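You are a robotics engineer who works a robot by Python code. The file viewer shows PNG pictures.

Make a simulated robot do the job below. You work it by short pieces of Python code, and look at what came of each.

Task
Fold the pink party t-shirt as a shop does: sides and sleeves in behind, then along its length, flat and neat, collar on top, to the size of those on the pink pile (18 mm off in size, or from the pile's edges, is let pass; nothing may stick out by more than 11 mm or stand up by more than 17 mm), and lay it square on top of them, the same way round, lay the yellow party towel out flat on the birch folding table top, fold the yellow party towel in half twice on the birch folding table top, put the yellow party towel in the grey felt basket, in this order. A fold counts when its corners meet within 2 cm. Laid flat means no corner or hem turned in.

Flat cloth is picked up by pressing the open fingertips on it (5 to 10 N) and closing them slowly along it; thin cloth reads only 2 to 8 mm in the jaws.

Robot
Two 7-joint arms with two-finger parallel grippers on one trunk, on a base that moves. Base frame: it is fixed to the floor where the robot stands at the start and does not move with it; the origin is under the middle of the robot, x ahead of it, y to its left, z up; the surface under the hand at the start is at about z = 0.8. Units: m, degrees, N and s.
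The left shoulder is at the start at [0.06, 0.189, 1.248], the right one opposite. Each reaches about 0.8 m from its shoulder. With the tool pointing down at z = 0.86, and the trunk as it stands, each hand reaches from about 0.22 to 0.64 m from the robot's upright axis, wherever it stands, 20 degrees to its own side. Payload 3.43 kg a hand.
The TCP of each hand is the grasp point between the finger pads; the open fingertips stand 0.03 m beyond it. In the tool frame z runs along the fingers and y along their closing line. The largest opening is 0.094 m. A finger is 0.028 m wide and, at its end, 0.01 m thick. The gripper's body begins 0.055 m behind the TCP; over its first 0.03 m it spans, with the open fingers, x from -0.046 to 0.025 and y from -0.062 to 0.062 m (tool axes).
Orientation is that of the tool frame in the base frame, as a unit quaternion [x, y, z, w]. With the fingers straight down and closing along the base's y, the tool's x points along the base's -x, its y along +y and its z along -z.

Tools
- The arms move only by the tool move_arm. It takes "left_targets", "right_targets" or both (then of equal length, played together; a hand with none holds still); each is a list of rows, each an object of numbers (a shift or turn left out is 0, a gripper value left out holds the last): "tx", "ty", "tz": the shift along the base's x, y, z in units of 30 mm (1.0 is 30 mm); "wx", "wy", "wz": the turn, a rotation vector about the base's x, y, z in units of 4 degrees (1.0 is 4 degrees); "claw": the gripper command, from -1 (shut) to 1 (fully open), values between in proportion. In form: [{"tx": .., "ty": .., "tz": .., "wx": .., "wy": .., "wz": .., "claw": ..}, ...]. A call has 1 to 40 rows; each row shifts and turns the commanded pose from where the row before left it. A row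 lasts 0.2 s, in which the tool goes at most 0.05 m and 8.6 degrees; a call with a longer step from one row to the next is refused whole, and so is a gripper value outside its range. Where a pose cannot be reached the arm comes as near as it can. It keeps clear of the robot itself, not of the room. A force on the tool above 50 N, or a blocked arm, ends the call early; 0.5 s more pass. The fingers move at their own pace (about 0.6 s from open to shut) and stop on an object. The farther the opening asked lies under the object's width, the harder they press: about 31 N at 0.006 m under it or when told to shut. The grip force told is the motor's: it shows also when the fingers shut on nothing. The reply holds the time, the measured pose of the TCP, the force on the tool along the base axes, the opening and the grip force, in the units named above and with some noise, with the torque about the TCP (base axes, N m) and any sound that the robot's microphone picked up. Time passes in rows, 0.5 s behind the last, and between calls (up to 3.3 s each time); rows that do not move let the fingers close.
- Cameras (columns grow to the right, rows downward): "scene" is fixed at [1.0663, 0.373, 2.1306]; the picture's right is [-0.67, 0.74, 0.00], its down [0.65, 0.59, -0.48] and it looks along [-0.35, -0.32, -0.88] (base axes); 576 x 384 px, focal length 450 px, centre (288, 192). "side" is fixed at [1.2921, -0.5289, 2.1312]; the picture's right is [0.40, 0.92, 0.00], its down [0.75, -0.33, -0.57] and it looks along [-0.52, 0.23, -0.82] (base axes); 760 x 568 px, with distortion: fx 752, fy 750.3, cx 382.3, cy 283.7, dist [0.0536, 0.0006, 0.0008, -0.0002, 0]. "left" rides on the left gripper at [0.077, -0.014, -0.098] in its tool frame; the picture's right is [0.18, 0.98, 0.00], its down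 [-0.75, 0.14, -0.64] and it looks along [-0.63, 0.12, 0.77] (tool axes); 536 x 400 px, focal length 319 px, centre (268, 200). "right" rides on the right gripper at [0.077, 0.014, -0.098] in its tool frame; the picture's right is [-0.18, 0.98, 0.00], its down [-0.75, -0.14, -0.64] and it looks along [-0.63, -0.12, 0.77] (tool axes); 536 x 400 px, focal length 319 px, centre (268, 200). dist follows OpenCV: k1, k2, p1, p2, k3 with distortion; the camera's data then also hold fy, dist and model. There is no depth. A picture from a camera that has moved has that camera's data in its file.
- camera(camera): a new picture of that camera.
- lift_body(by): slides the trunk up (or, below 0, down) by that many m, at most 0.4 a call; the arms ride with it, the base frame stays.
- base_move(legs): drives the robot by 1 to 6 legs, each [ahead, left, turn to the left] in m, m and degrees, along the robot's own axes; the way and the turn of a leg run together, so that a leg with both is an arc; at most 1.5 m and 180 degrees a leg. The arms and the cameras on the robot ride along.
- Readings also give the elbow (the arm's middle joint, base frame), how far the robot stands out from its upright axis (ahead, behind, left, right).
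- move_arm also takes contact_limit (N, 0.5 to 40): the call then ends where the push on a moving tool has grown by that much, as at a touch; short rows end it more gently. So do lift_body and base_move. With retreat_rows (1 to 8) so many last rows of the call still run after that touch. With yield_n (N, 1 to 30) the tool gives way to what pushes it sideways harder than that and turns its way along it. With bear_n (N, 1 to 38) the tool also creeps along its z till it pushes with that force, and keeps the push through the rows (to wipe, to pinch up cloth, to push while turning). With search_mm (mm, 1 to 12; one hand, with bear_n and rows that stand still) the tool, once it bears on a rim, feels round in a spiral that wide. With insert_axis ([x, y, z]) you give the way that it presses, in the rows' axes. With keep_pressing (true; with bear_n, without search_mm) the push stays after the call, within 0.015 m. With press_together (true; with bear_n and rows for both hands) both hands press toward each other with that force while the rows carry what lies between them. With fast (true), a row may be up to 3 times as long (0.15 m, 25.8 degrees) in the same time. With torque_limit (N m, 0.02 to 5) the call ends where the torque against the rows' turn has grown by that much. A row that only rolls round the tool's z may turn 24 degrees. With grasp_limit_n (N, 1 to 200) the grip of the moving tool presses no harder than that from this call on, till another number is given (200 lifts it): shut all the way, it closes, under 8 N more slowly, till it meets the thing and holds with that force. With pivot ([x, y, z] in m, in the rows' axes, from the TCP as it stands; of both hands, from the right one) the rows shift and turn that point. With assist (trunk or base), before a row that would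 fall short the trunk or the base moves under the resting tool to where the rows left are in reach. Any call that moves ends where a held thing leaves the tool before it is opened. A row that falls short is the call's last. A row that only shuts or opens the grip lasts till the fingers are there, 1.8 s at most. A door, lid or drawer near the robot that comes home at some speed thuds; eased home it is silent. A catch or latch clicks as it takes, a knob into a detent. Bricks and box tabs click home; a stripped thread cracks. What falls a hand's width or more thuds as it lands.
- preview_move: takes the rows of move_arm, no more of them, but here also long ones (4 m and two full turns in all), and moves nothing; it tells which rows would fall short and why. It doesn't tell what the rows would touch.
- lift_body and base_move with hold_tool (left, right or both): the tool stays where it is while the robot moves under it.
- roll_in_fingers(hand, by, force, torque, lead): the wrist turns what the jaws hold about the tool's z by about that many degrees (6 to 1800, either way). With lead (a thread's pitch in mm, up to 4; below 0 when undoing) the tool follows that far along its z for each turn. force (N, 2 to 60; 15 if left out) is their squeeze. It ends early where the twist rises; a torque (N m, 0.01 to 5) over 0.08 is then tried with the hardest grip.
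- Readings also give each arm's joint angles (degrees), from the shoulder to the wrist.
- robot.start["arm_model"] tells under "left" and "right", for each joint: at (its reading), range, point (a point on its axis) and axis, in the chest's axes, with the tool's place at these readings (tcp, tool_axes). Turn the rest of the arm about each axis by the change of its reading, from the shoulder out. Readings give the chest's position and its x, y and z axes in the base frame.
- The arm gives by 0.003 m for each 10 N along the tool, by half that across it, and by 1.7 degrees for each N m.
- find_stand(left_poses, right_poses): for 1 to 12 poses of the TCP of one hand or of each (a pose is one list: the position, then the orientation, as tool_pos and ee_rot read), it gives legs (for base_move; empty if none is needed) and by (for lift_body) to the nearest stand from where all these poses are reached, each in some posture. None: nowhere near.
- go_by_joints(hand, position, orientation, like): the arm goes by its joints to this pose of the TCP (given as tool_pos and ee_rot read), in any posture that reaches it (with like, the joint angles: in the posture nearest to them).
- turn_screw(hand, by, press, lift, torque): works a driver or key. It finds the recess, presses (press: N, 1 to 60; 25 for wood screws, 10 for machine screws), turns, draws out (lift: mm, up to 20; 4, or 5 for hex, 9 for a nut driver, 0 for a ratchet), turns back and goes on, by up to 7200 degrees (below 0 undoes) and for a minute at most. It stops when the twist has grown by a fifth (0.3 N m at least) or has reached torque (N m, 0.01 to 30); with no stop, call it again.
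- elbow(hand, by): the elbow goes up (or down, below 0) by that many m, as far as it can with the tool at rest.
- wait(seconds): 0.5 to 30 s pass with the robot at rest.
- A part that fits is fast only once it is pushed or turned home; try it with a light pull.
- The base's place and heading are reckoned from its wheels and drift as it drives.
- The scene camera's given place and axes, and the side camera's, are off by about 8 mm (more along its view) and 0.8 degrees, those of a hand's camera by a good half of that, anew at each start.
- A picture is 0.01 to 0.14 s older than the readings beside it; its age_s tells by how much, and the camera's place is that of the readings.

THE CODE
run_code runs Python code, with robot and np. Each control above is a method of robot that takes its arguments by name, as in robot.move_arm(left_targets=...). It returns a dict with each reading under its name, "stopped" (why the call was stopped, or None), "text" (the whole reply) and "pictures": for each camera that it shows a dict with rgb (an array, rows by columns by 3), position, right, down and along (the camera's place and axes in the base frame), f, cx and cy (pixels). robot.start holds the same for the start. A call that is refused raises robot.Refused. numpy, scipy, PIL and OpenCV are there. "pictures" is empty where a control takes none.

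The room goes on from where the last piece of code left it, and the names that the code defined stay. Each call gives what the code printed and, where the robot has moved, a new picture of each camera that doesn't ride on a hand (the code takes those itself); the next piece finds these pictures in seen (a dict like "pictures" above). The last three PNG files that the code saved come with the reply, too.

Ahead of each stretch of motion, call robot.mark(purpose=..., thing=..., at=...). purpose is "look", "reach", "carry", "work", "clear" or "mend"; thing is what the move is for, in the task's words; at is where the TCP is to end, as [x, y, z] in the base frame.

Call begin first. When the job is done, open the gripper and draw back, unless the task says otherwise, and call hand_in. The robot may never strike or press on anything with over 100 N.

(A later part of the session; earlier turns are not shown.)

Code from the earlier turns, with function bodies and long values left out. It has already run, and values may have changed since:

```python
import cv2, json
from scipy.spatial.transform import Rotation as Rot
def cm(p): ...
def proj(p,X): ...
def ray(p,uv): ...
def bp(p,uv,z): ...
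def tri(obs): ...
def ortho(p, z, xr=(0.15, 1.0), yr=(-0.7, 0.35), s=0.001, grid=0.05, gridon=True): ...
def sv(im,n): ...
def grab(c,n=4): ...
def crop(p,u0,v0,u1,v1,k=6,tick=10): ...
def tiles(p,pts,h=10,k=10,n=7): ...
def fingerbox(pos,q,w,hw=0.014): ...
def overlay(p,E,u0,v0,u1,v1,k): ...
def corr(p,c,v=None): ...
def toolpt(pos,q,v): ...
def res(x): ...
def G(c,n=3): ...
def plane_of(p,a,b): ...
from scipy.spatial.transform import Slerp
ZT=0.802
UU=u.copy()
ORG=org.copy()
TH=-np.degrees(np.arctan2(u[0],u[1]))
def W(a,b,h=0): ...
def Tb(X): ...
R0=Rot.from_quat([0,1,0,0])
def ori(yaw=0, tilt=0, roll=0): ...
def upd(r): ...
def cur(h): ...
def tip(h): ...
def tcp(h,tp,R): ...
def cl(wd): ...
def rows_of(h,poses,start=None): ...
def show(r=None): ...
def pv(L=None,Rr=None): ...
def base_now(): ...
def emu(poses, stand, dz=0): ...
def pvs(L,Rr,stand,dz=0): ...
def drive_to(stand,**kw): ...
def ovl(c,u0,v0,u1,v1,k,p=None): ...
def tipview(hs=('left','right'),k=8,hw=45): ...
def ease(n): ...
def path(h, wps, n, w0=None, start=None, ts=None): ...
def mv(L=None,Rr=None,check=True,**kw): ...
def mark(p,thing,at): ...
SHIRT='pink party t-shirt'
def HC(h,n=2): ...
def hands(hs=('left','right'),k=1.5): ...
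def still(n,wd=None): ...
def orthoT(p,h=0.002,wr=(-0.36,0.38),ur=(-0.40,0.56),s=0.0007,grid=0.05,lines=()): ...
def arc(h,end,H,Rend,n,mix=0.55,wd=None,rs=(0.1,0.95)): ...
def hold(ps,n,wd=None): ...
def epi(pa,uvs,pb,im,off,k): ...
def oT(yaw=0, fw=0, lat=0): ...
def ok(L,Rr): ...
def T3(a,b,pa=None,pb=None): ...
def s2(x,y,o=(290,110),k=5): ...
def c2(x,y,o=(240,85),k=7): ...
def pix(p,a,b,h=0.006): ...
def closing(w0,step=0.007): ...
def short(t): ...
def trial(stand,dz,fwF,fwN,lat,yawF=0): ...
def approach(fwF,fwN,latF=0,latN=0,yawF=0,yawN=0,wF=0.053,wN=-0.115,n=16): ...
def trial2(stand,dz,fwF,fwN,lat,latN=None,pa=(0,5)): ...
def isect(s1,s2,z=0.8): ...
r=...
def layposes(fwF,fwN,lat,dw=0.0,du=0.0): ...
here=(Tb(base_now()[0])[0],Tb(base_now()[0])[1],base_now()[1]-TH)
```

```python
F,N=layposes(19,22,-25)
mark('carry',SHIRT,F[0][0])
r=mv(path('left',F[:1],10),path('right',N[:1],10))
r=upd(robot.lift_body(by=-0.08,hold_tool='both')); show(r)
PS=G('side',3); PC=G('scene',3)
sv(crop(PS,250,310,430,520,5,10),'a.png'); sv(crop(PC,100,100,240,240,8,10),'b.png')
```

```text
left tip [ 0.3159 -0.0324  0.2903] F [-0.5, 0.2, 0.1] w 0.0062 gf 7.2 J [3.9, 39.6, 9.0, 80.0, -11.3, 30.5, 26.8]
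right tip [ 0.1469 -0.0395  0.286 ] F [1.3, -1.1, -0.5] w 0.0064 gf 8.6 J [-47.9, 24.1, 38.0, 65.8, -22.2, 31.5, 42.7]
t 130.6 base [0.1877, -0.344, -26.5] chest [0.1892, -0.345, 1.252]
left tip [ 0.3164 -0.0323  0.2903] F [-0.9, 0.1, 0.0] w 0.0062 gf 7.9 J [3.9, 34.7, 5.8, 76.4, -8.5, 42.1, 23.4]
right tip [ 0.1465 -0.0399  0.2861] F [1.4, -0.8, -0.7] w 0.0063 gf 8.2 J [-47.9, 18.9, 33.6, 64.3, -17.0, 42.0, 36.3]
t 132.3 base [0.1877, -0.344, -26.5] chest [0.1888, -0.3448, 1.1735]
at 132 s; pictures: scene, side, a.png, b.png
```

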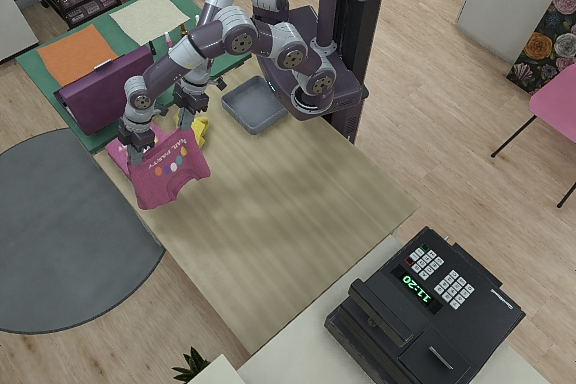

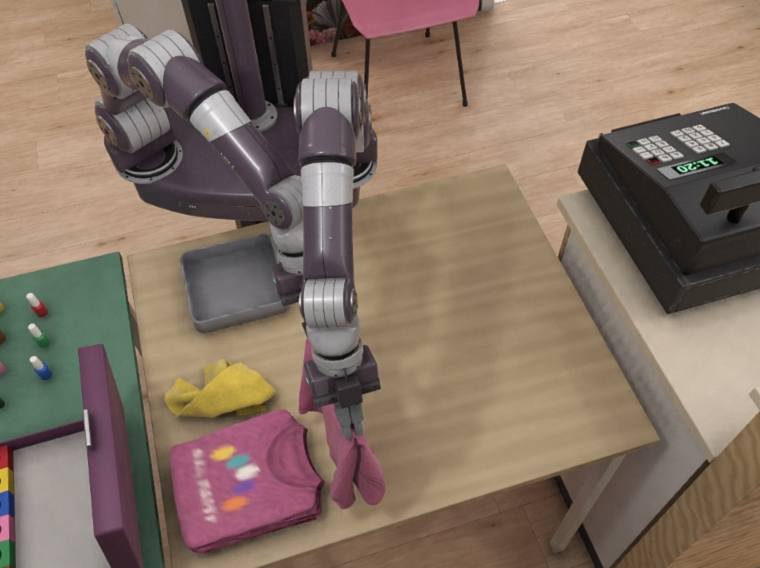

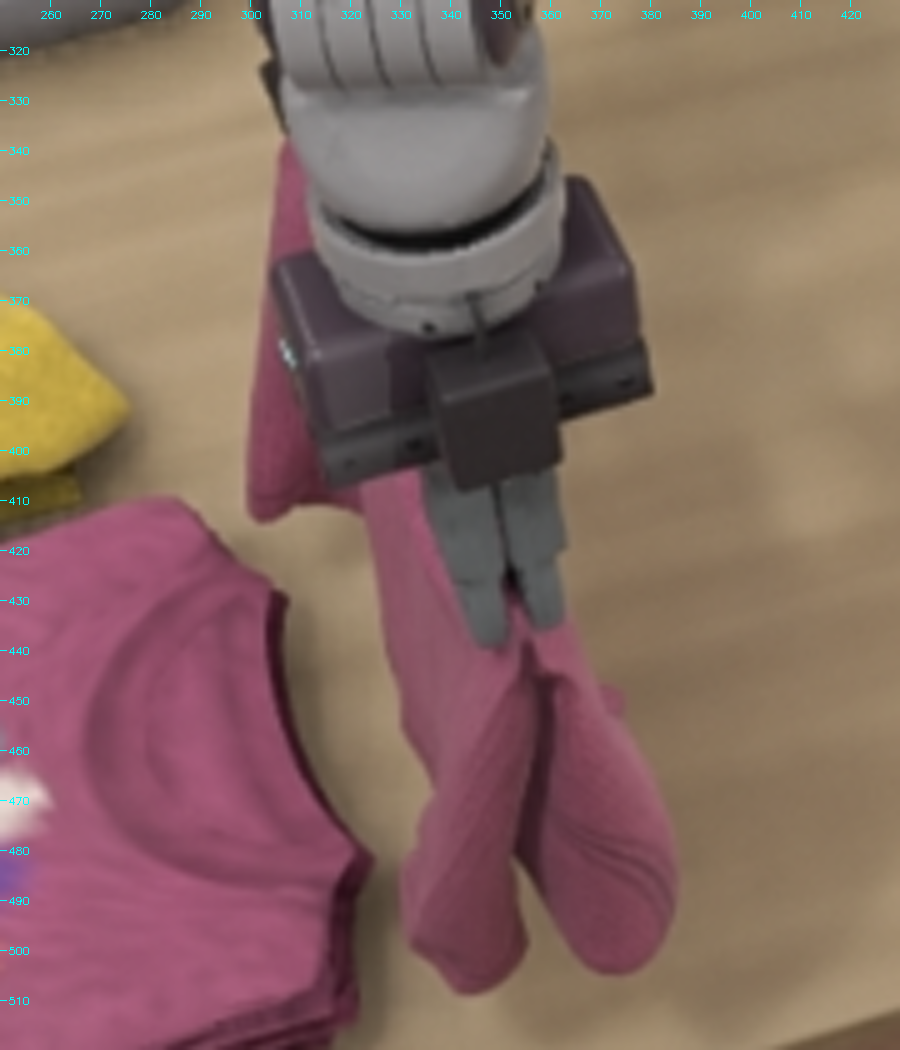

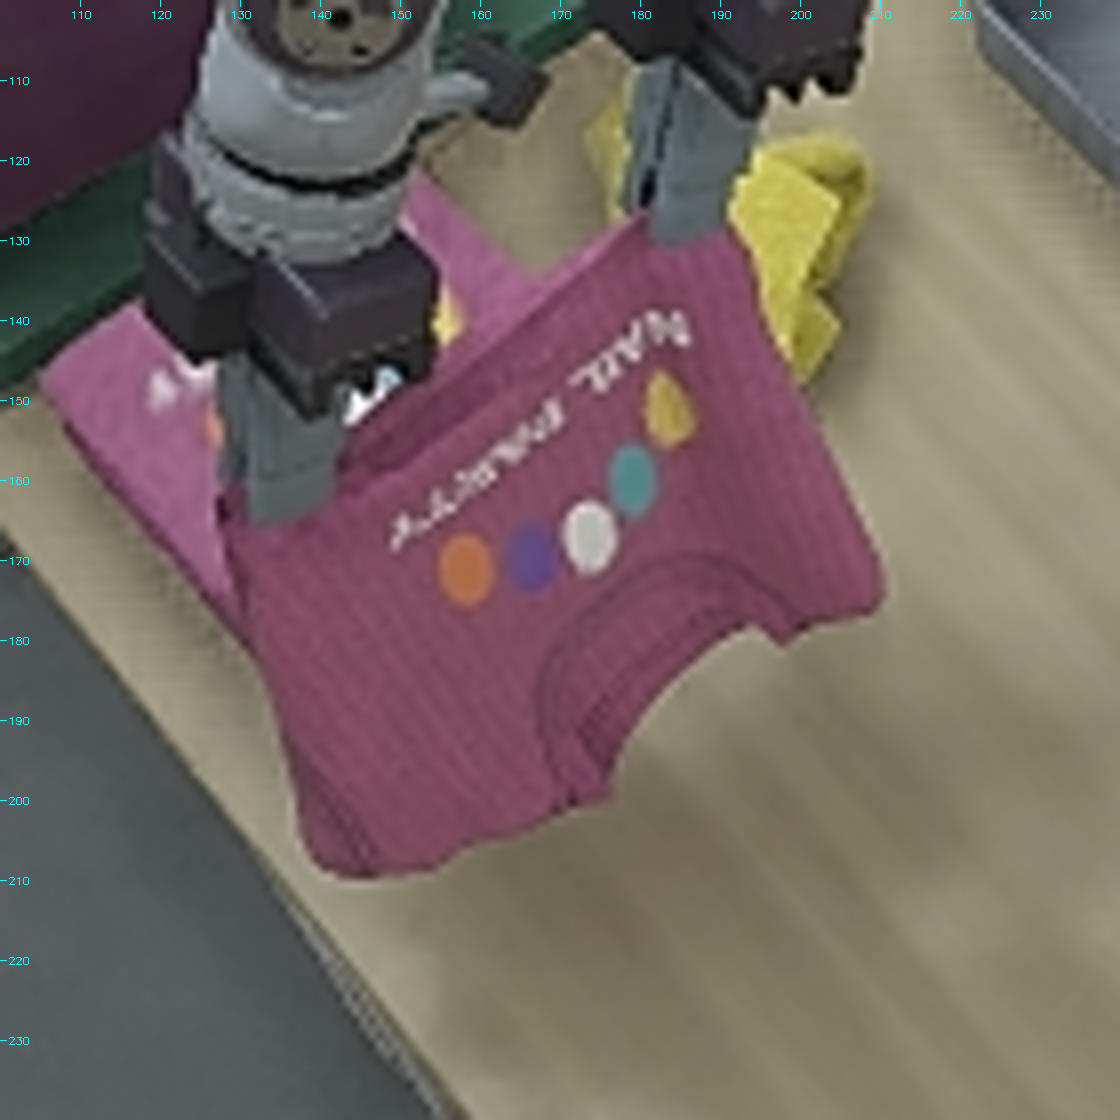

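```python
def bpu(p,uv,u0):
    t,v=ray(p,uv); v=v[0]; n=np.r_[UU,0]; s=(u0-((t[:2]-ORG)@UU))/(v@n); return np.round(Tb(t+s*v),3)
for n,uv in [('colN',(197.8,180.7)),('colF',(176.3,199.7)),('near corner',(210,176)),('far corner',(139.5,208)),('far bottom',(146,209.5)),('far mid',(134,186)),('seam',(146,208)),('white',(173.6,167))]:
    print(n,[bpu(PC,uv,a).tolist() for a in (-0.03,-0.015,0.0)])
print(T3((374.5,450),(176.3,199.7)),T3((374,504),(141,208)))
for n,uv in [('hem near',(302,414)),('hem far',(344,509)),('hem far left',(331,495))]:
    print(n,[np.round(Tb(bp(PS,uv,ZT+hh)[0]),3).tolist() for hh in (0.07,0.08)])
sv(hands(),'c.png')
```

```text
colN [[0.161, -0.03, 0.016], [0.166, -0.015, 0.042], [0.172, -0.0, 0.067]]
colF [[0.255, -0.03, -0.007], [0.258, -0.015, 0.019], [0.262, -0.0, 0.045]]
near corner [[0.113, -0.03, -0.004], [0.12, -0.015, 0.021], [0.126, 0.0, 0.047]]
far corner [[0.371, -0.03, 0.08], [0.372, -0.015, 0.104], [0.373, -0.0, 0.128]]
far bottom [[0.356, -0.03, 0.051], [0.358, -0.015, 0.076], [0.359, -0.0, 0.1]]
far mid [[0.351, -0.03, 0.196], [0.353, -0.015, 0.218], [0.355, -0.0, 0.24]]
seam [[0.354, -0.03, 0.059], [0.355, -0.015, 0.083], [0.357, 0.0, 0.108]]
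white [[0.221, -0.03, 0.165], [0.225, -0.015, 0.188], [0.229, -0.0, 0.21]]
(array([0.265, 0.011, 0.063]), 0.0008) (array([ 0.367, -0.019,  0.093]), 0.0003)
hem near [[0.163, -0.095, 0.07], [0.168, -0.095, 0.08]]
hem far [[0.353, -0.068, 0.07], [0.356, -0.069, 0.08]]
hem far left [[0.323, -0.083, 0.07], [0.327, -0.083, 0.08]]
at 133 s; pictures: c.png
```

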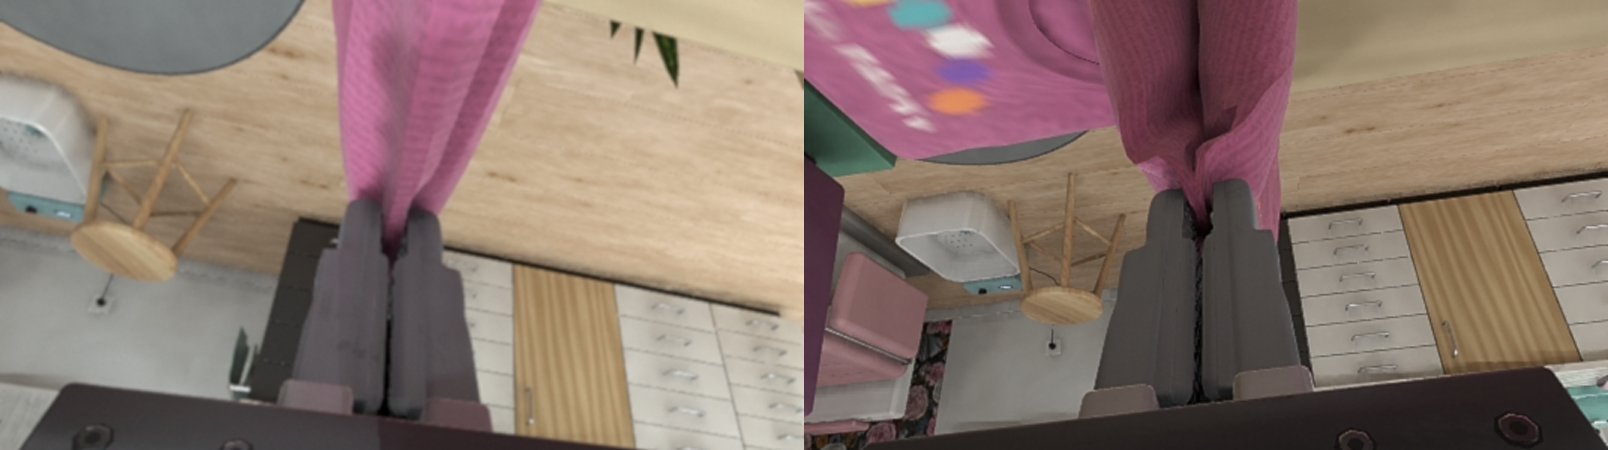

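```python
def oY(yaw,fw,lat=0):   # leans given in the hand line's own frame
    return Rot.from_euler('z',TH+yaw,degrees=True)*Rot.from_rotvec(np.radians([lat,-fw,0]))*R0
def pair(wc,uc,hh,yaw,fwF,fwN,lat=0,latN=None):
    c,s=np.cos(np.radians(yaw)),np.sin(np.radians(yaw)); latN=lat if latN is None else latN
    return (W(wc+0.085*c,uc+0.085*s,hh+0.002),oY(yaw,fwF,lat),None),(W(wc-0.084*c,uc-0.084*s,hh-0.002),oY(yaw,fwN,latN),None)
def tablelay(P1,yaw,fwF=-7,fwN=19):
    c,s=np.cos(np.radians(yaw)),np.sin(np.radians(yaw)); out=[]
    for d,hh,k in [(0.27,0.245,0),(0.22,0.205,0),(0.15,0.155,0),(0.07,0.09,0.5),(0.0,0.035,1)]:
        out.append(pair(P1[0]-d*s,P1[1]+d*c,hh,yaw,fwF+k*12,fwN))
    return [a[0] for a in out],[a[1] for a in out]
def link(a,b,n=8): return [(a[0]+(b[0]-a[0])*t,Slerp([0,1],Rot.concatenate([a[1],b[1]]))(t),None) for t in np.arange(1,n+1)/n]
def now(h): return (tip(h),cur(h)[1],None)
for P1,yaw in [((0.13,0.07),28),((0.15,0.06),18)]:
  for st in [(-0.35,-0.055,15),(-0.35,0.05,0),(-0.35,0.10,0),(-0.35,0.17,0),(-0.35,0.17,-10)]:
    for dz in (0.10,):
        F,N=tablelay(P1,yaw); F=emu(F,st,dz); N=emu(N,st,dz)
        L=link(now('left'),F[0])+path('left',F[1:],16,start=F[0]); Rr=link(now('right'),N[0])+path('right',N[1:],16,start=N[0])
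        print(P1,yaw,st,dz,short(pv(L,Rr)['text']))
```

```text
(0.13, 0.07) 28 (-0.35, -0.055, 15) 0.1 every row is in reach
(0.13, 0.07) 28 (-0.35, 0.05, 0) 0.1 right hand would fall short: row 8 (row 8: the arm would meet the robot's body; short by 0.029 m and 1.0 degrees; another posture of the arm reaches the last pose)
(0.13, 0.07) 28 (-0.35, 0.1, 0) 0.1 right hand would fall short: row 8 (row 8: the arm would meet the robot's body; short by 0.029 m and 1.0 degrees; another posture of the arm reaches the last pose)
(0.13, 0.07) 28 (-0.35, 0.17, 0) 0.1 right hand would fall short: row 8 (row 8: the arm would meet the robot's body; short by 0.03 m and 1.0 degrees; another posture of the arm reaches the last pose)
(0.13, 0.07) 28 (-0.35, 0.17, -10) 0.1 right hand would fall short: row 7, 8, 9, 10, 11, 12, 13, 14, 15, 16, 17 (row 7: the arm would meet the robot's body; short by 0.008 m and 1.0 degrees; another posture of the arm reaches the last pose)
(0.15, 0.06) 18 (-0.35, -0.055, 15) 0.1 left hand would fall short: row 5, 6, 7, 8 (row 5: joint 6 at its end (1 is at the shoulder); short by 0.006 m and 2.0 degrees; another posture of the arm reaches the last pose) | right hand would fall short: row 8 (row 8: the arm would meet the other arm; short by 0.011 m and 1.0 degrees; another posture of the arm reaches the last pose)
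(0.15, 0.06) 18 (-0.35, 0.05, 0) 0.1 every row is in reach
(0.15, 0.06) 18 (-0.35, 0.1, 0) 0.1 every row is in reach
(0.15, 0.06) 18 (-0.35, 0.17, 0) 0.1 left hand would fall short: row 22, 23, 24 (row 22: joint 6 at its end (1 is at the shoulder); short by 0.01 m and 1.0 degrees) | right hand would fall short: row 21, 24 (row 21: joint 3, 5 at its end (1 is at the shoulder); short by 0.023 m and 1.0 degrees; another posture of the arm reaches the last pose)
(0.15, 0.06) 18 (-0.35, 0.17, -10) 0.1 every row is in reach
at 133 s; pictures: scene, side
```

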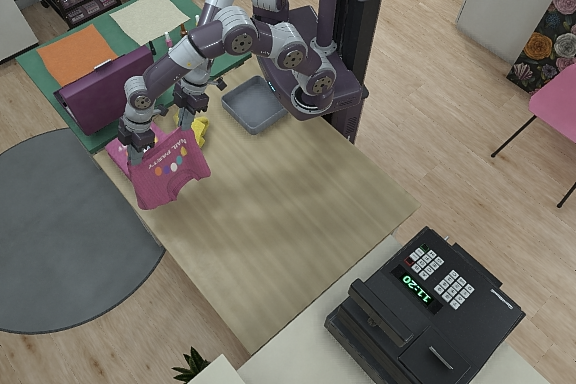

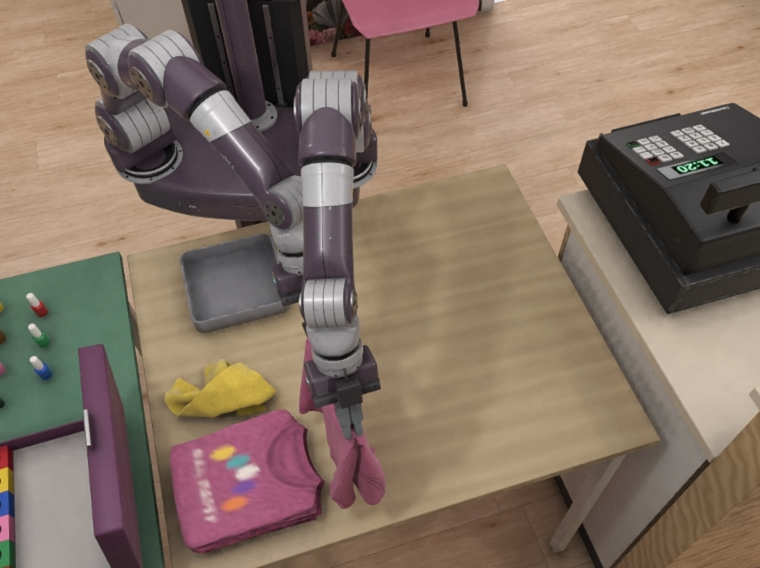

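```python
P1=(0.15,0.06); YAW=18
F,N=tablelay(P1,YAW)
F0,N0=pair(P1[0]-0.28*np.sin(np.radians(YAW)),P1[1]+0.28*np.cos(np.radians(YAW)),0.258,YAW,-7,19)
mark('mend',SHIRT,F0[0])
r=upd(robot.lift_body(by=0.10))
r=drive_to((-0.35,0.075,0)); show(r); print(Tb(base_now()[0]),base_now()[1]-TH)
r=mv(path('left',[F0],13),path('right',[N0],13))
PS=G('side',3); PC=G('scene',3)
sv(crop(PS,430,180,640,420,4,10),'a.png'); sv(crop(PC,220,150,380,310,7,10),'b.png')
```

```text
left tip [0.2464 0.3177 0.3902] F [-0.4, 0.0, -0.4] w 0.0048 gf 30.9 J [3.7, 35.1, 4.9, 76.9, -9.1, 42.1, 23.7]
right tip [0.0901 0.2518 0.3857] F [1.4, -0.5, -0.2] w 0.0062 gf 8.0 J [-47.8, 19.4, 32.4, 65.2, -17.1, 41.7, 36.5]
t 136.7 base [0.1778, -0.2192, -6.9] chest [0.1812, -0.2184, 1.2732]
[-0.37448746  0.06769626 -0.802     ] -0.36539869698956995
left tip [0.1434 0.3528 0.2599] F [0.1, 0.1, -0.2] w 0.0048 gf 31.1 J [12.2, 46.3, 8.6, 75.6, 1.1, 55.9, 5.2]
right tip [-0.0161  0.3002  0.2573] F [0.6, -0.6, -0.1] w 0.0062 gf 7.9 J [-60.9, 26.8, 41.2, 65.3, -23.3, 34.4, 60.6]
t 139.8 base [0.1778, -0.2192, -6.9] chest [0.1807, -0.2167, 1.2731]
at 140 s; pictures: scene, side, a.png, b.png
```

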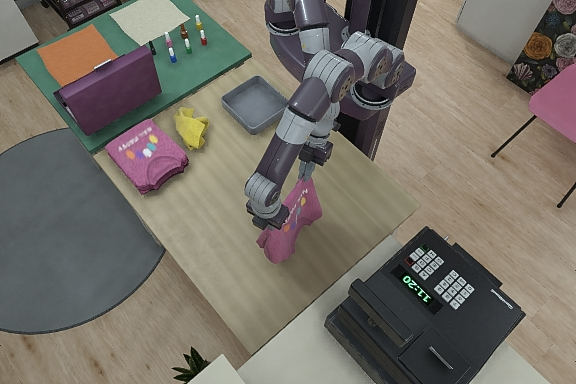

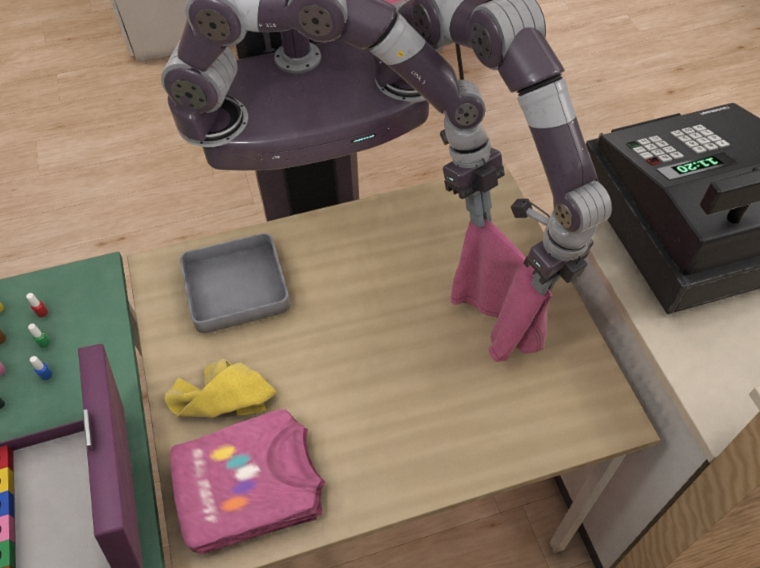

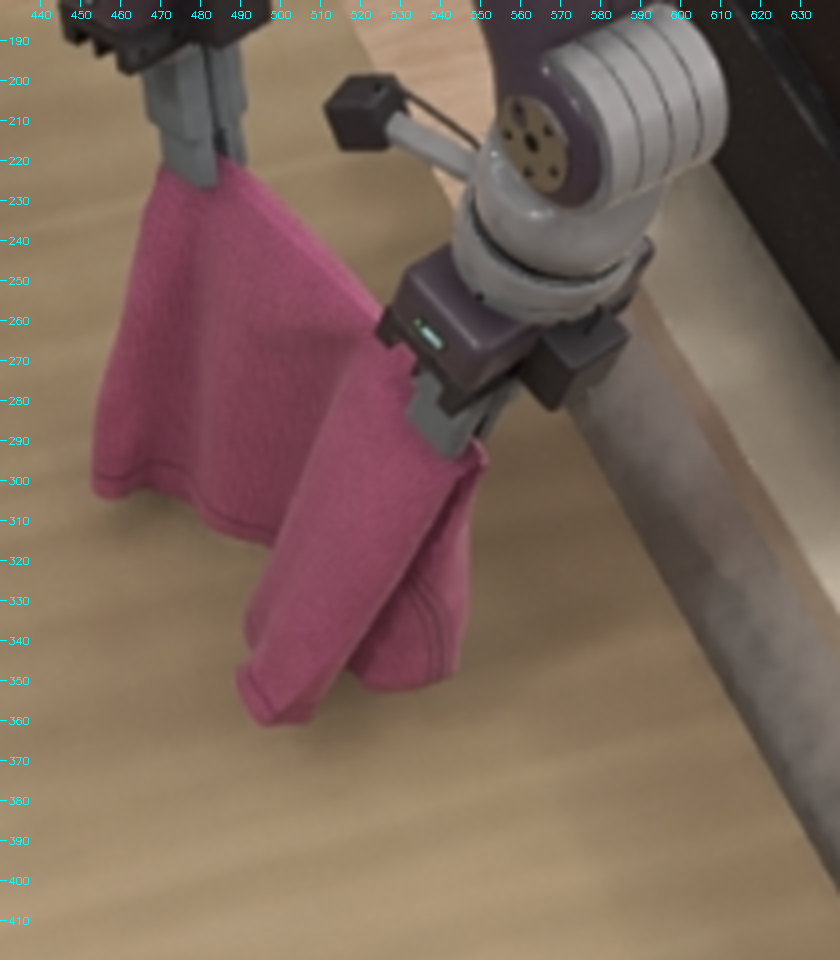

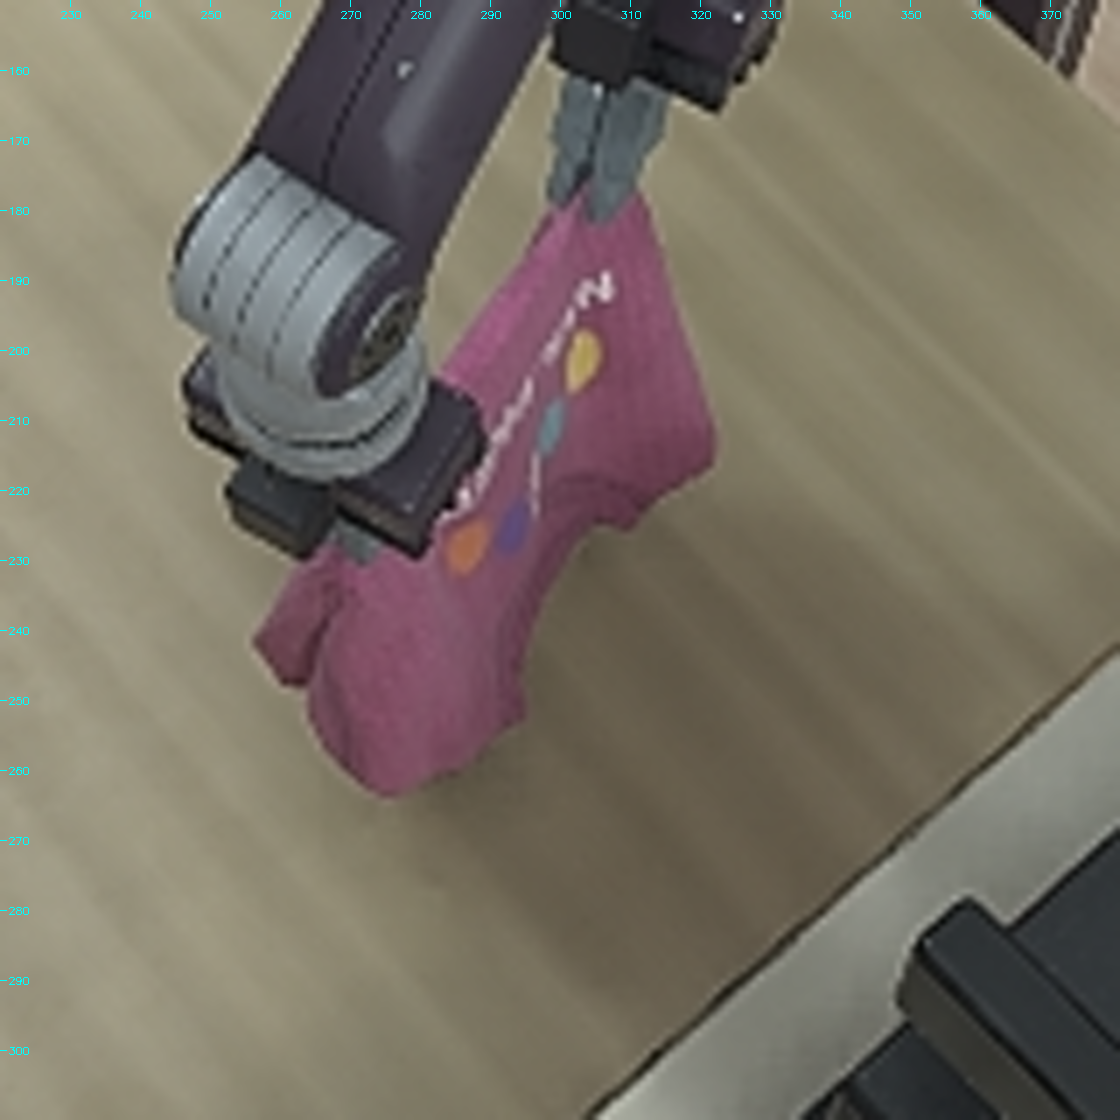

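```python
def tilted(nw,nu,nh,yaw,beta,fwF,fwN,d=0.168):
    c,s=np.cos(np.radians(yaw)),np.sin(np.radians(yaw)); cb,sb=np.cos(np.radians(beta)),np.sin(np.radians(beta))
    return (W(nw+d*cb*c,nu+d*cb*s,nh+0.003+d*sb),oY(yaw,fwF),None),(W(nw,nu,nh),oY(yaw,fwN),None)
for args in [(0.04,0.29,0.25,12,30,15,40),(0.04,0.29,0.25,12,30,20,38),(0.06,0.28,0.25,10,30,22,42),(0.04,0.29,0.25,12,28,20,33)]:
    F0,N0=tilted(*args); L=path('left',[F0],10); Rr=path('right',[N0],10); o,t=ok(L,Rr); print(args,short(t))
    if o: break
if o:
    mark('mend',SHIRT,F0[0]); r=mv(L,Rr)
    PS=G('side',3); PC=G('scene',3)
    sv(crop(PS,430,190,640,430,4,10),'a.png'); sv(crop(PC,200,150,360,310,7,10),'b.png'); sv(hands(),'c.png')
```

```text
(0.04, 0.29, 0.25, 12, 30, 15, 40) every row is in reach
left tip [0.1832 0.3205 0.338 ] F [-0.5, 0.1, -0.9] w 0.0048 gf 30.7 J [6.6, 29.2, 11.4, 88.1, -2.7, 36.3, 7.4]
right tip [0.0393 0.291  0.2503] F [1.0, -0.6, 0.5] w 0.0062 gf 7.7 J [-61.8, 20.9, 62.0, 53.9, -65.4, 32.2, 103.5]
t 143.3 base [0.1778, -0.2192, -6.9] chest [0.1802, -0.2171, 1.2731]
at 145 s; pictures: scene, side, a.png, b.png, c.png
```

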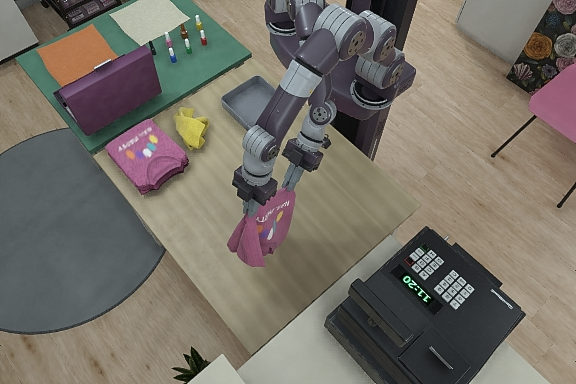

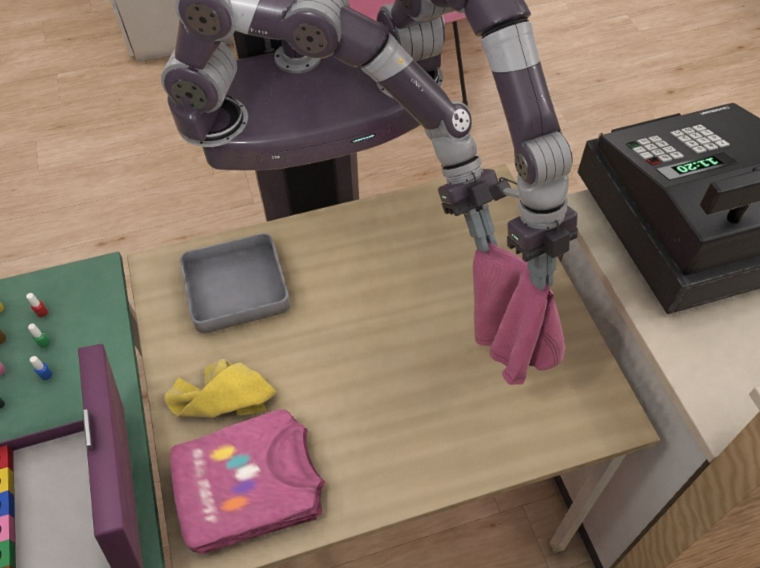

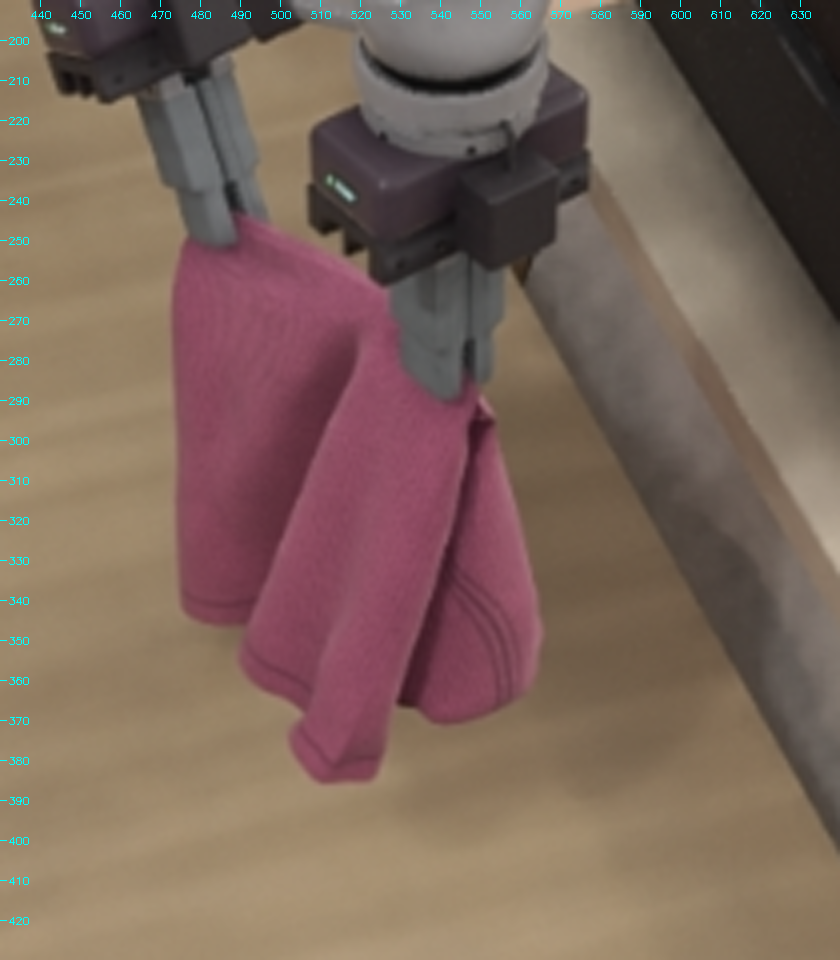

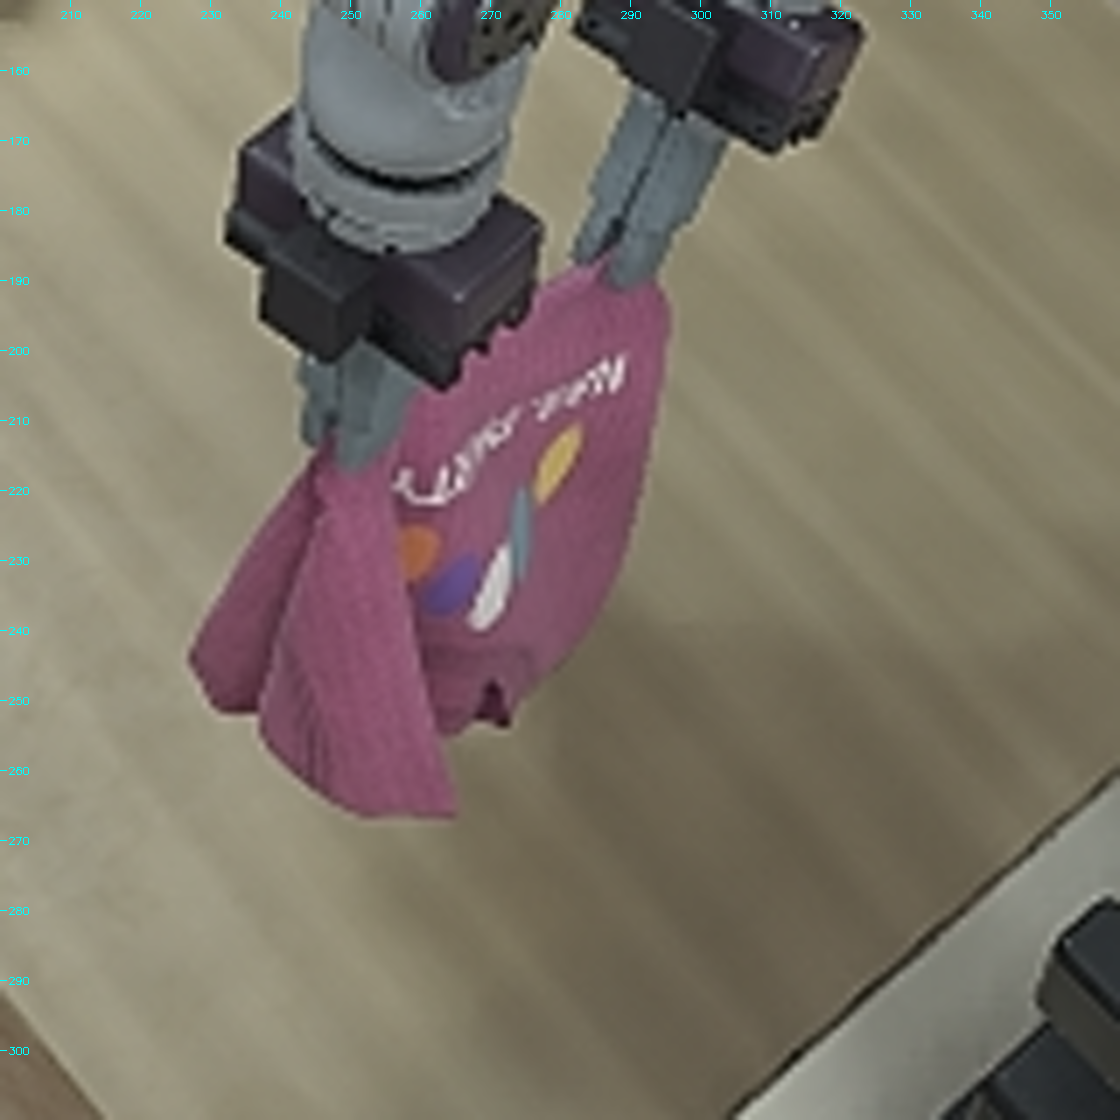

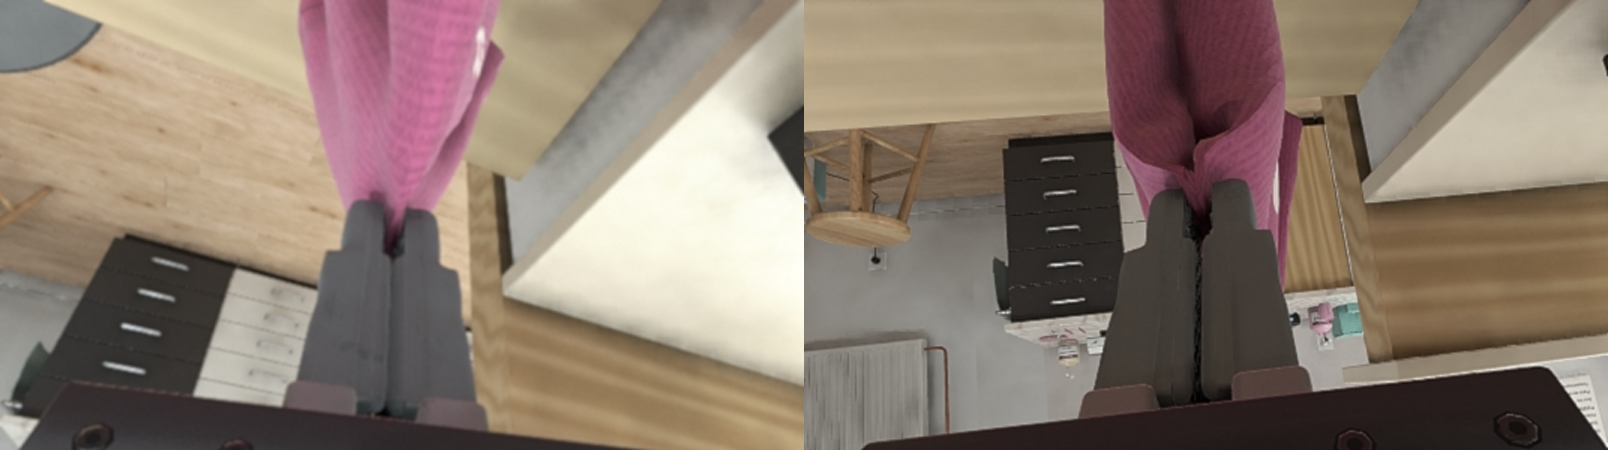

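```python
P1=(0.15,0.045); YAW=15
c_,s_=np.cos(np.radians(YAW)),np.sin(np.radians(YAW))
def at(d,hh,a=12,b=15,lat=0): return pair(P1[0]-d*s_,P1[1]+d*c_,hh,YAW,a,b,lat)
F0,N0=at(0.285,0.256,15,18)
mark('mend',SHIRT,at(0,0.03)[0][0])
r=mv(path('left',[F0],9),path('right',[N0],9))
PS=G('side',2); PC=G('scene',2)
sv(np.hstack([crop(PS,430,190,640,430,4,10),cv2.resize(crop(PC,200,150,360,310,6,10),(960,960))]),'a.png')
```

```text
left tip [0.1586 0.3419 0.2583] F [0.3, -0.2, 0.1] w 0.0048 gf 30.4 J [9.5, 31.9, 18.2, 92.7, -3.8, 22.3, 9.2]
right tip [-0.004   0.2984  0.2526] F [1.3, -0.2, -0.5] w 0.0062 gf 8.4 J [-59.5, 29.7, 39.4, 63.3, -21.8, 36.3, 60.9]
t 146.8 base [0.1778, -0.2192, -6.9] chest [0.1806, -0.2169, 1.2731]
at 147 s; pictures: scene, side, a.png
```

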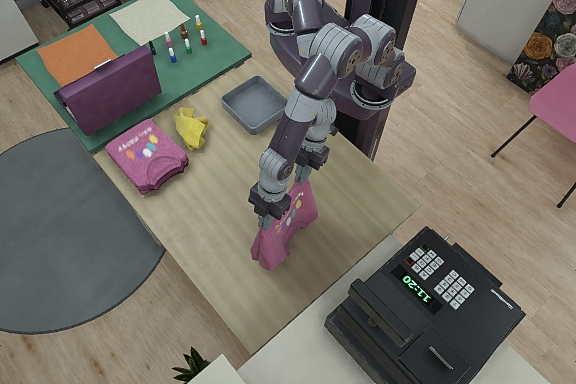

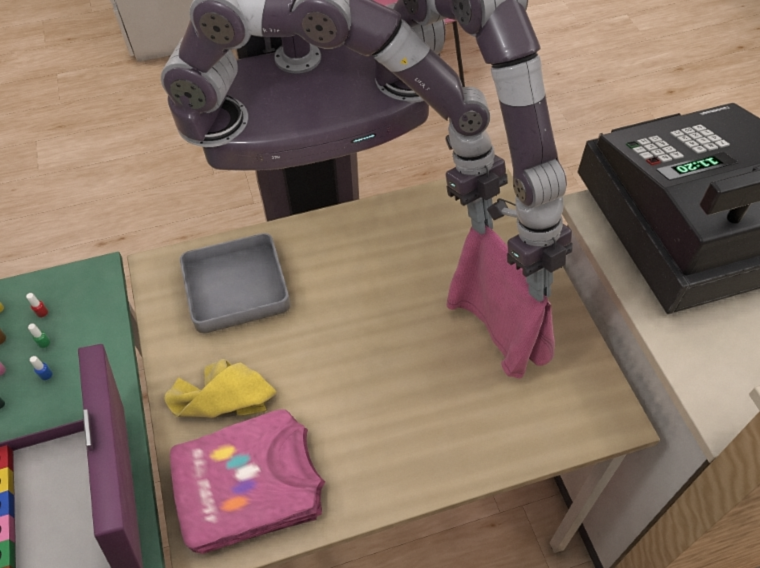

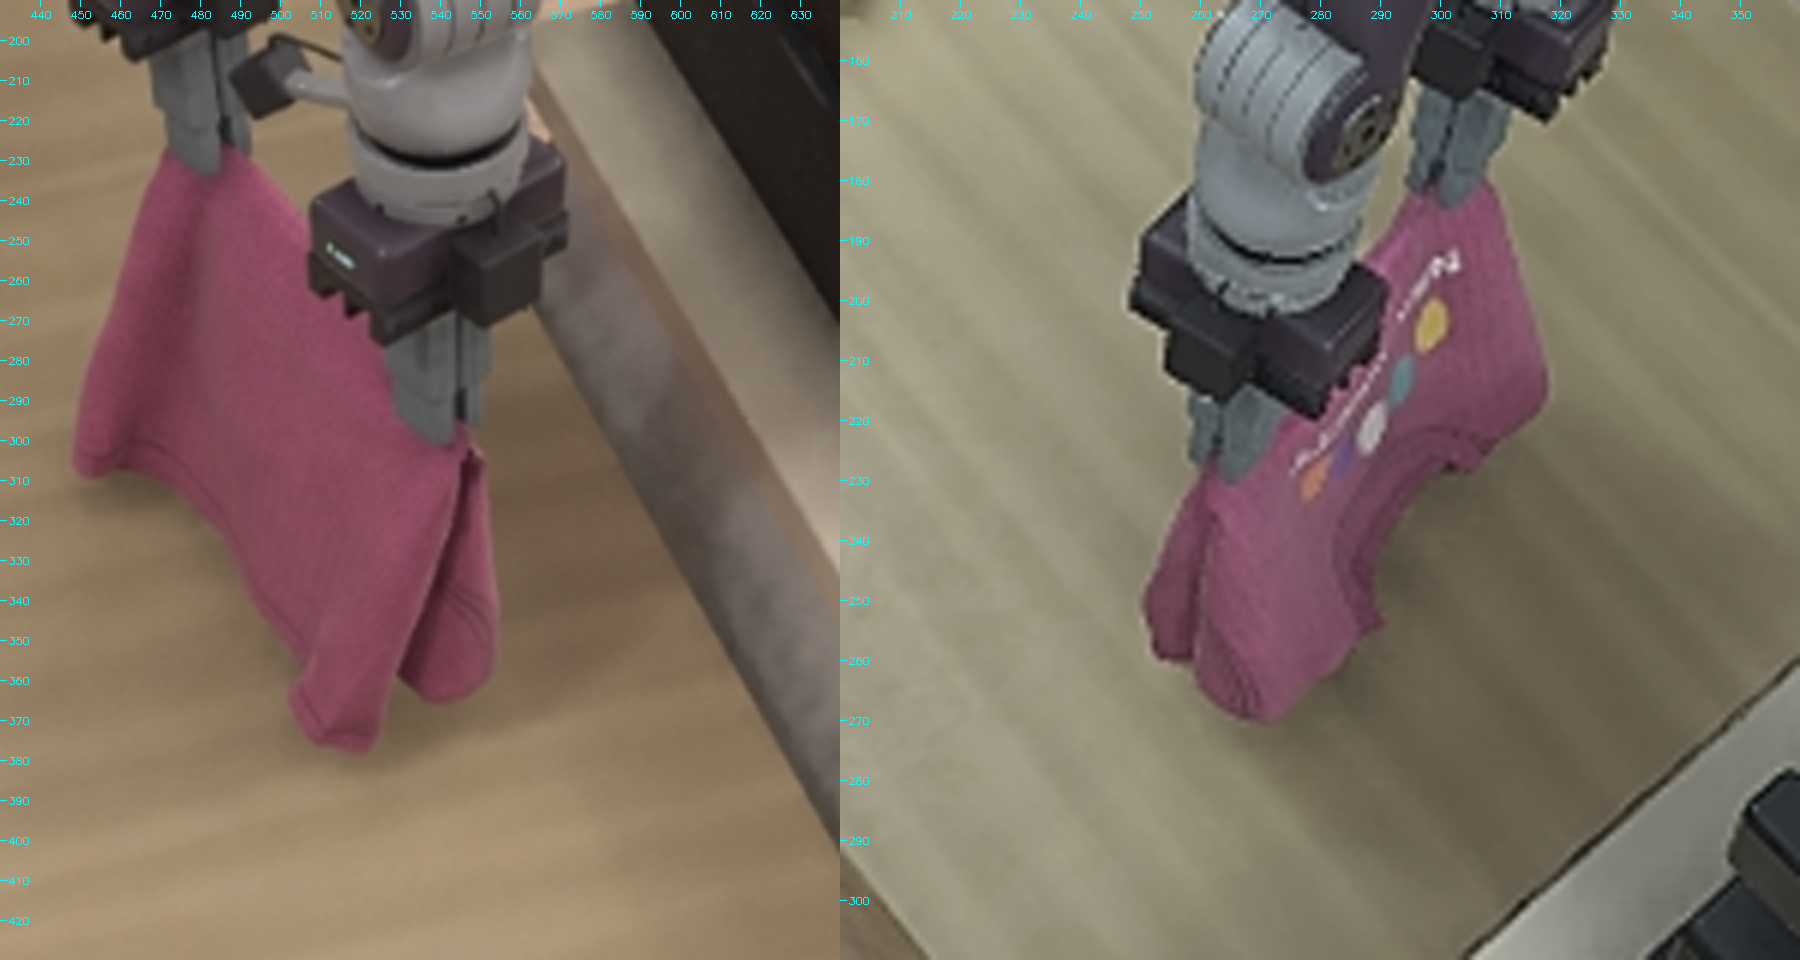

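```python
print(Tb(tip('left')),Tb(tip('right')),base_now())
ps=G('side',3);pc=G('scene',3)
from PIL import Image
Image.fromarray(ps['rgb']).save('a.png');Image.fromarray(pc['rgb']).save('b.png')
```

```text
[0.15862014 0.34194967 0.25828784] [-0.00404817  0.29838415  0.25260436] (array([ 0.1778, -0.2192,  0.    ]), -6.9)
at 148 s; pictures: a.png, b.png
```

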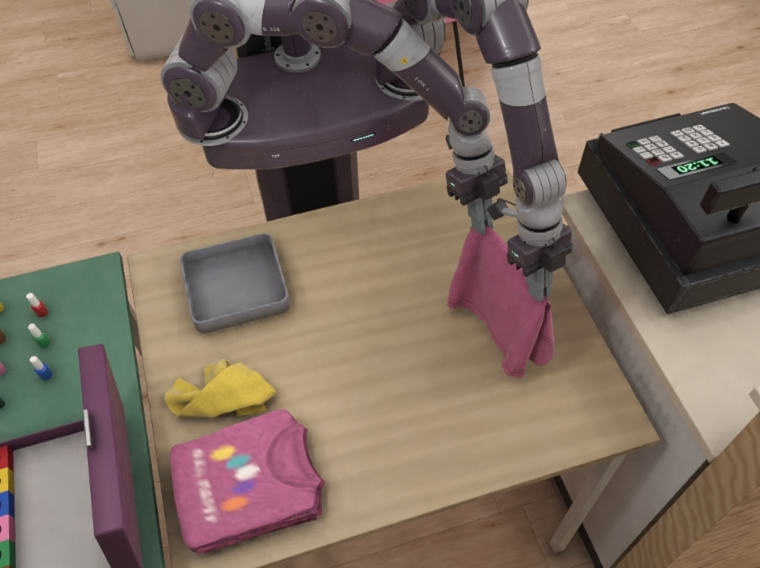

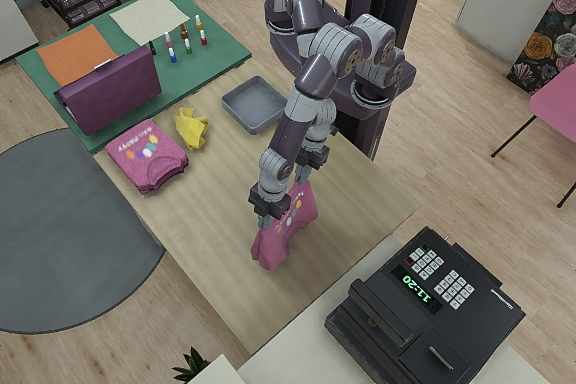

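```python
wps=[at(*a) for a in [(0.26,0.212),(0.2,0.175),(0.12,0.115),(0.05,0.06),(0,0.03)]]
L=path('left',[a[0] for a in wps],16); Rr=path('right',[a[1] for a in wps],16)
print(ok(L,Rr))
mark('carry',SHIRT,L[-1][0]); r=mv(L,Rr)
ps=G('side',3);pc=G('scene',3)
sv(orthoT(ps,0.008,wr=(-0.1,0.38),ur=(-0.1,0.42),s=0.0005),'a.png'); sv(orthoT(pc,0.008,wr=(-0.1,0.38),ur=(-0.1,0.42),s=0.0005),'b.png')
```

```text
(True, 'every row is in reach')
left tip [0.2317 0.067  0.0319] F [0.3, 0.2, 0.5] w 0.0048 gf 30.6 J [-22.2, 92.2, 0.2, 40.8, -12.8, 37.6, 47.1]
right tip [0.0691 0.0236 0.0288] F [0.7, -0.6, 0.1] w 0.0062 gf 8.2 J [-22.1, 38.4, 72.4, 52.4, -48.0, 2.8, 54.7]
t 152.2 base [0.1778, -0.2192, -6.9] chest [0.1813, -0.219, 1.2722]
at 152 s; pictures: scene, side, a.png, b.png
```

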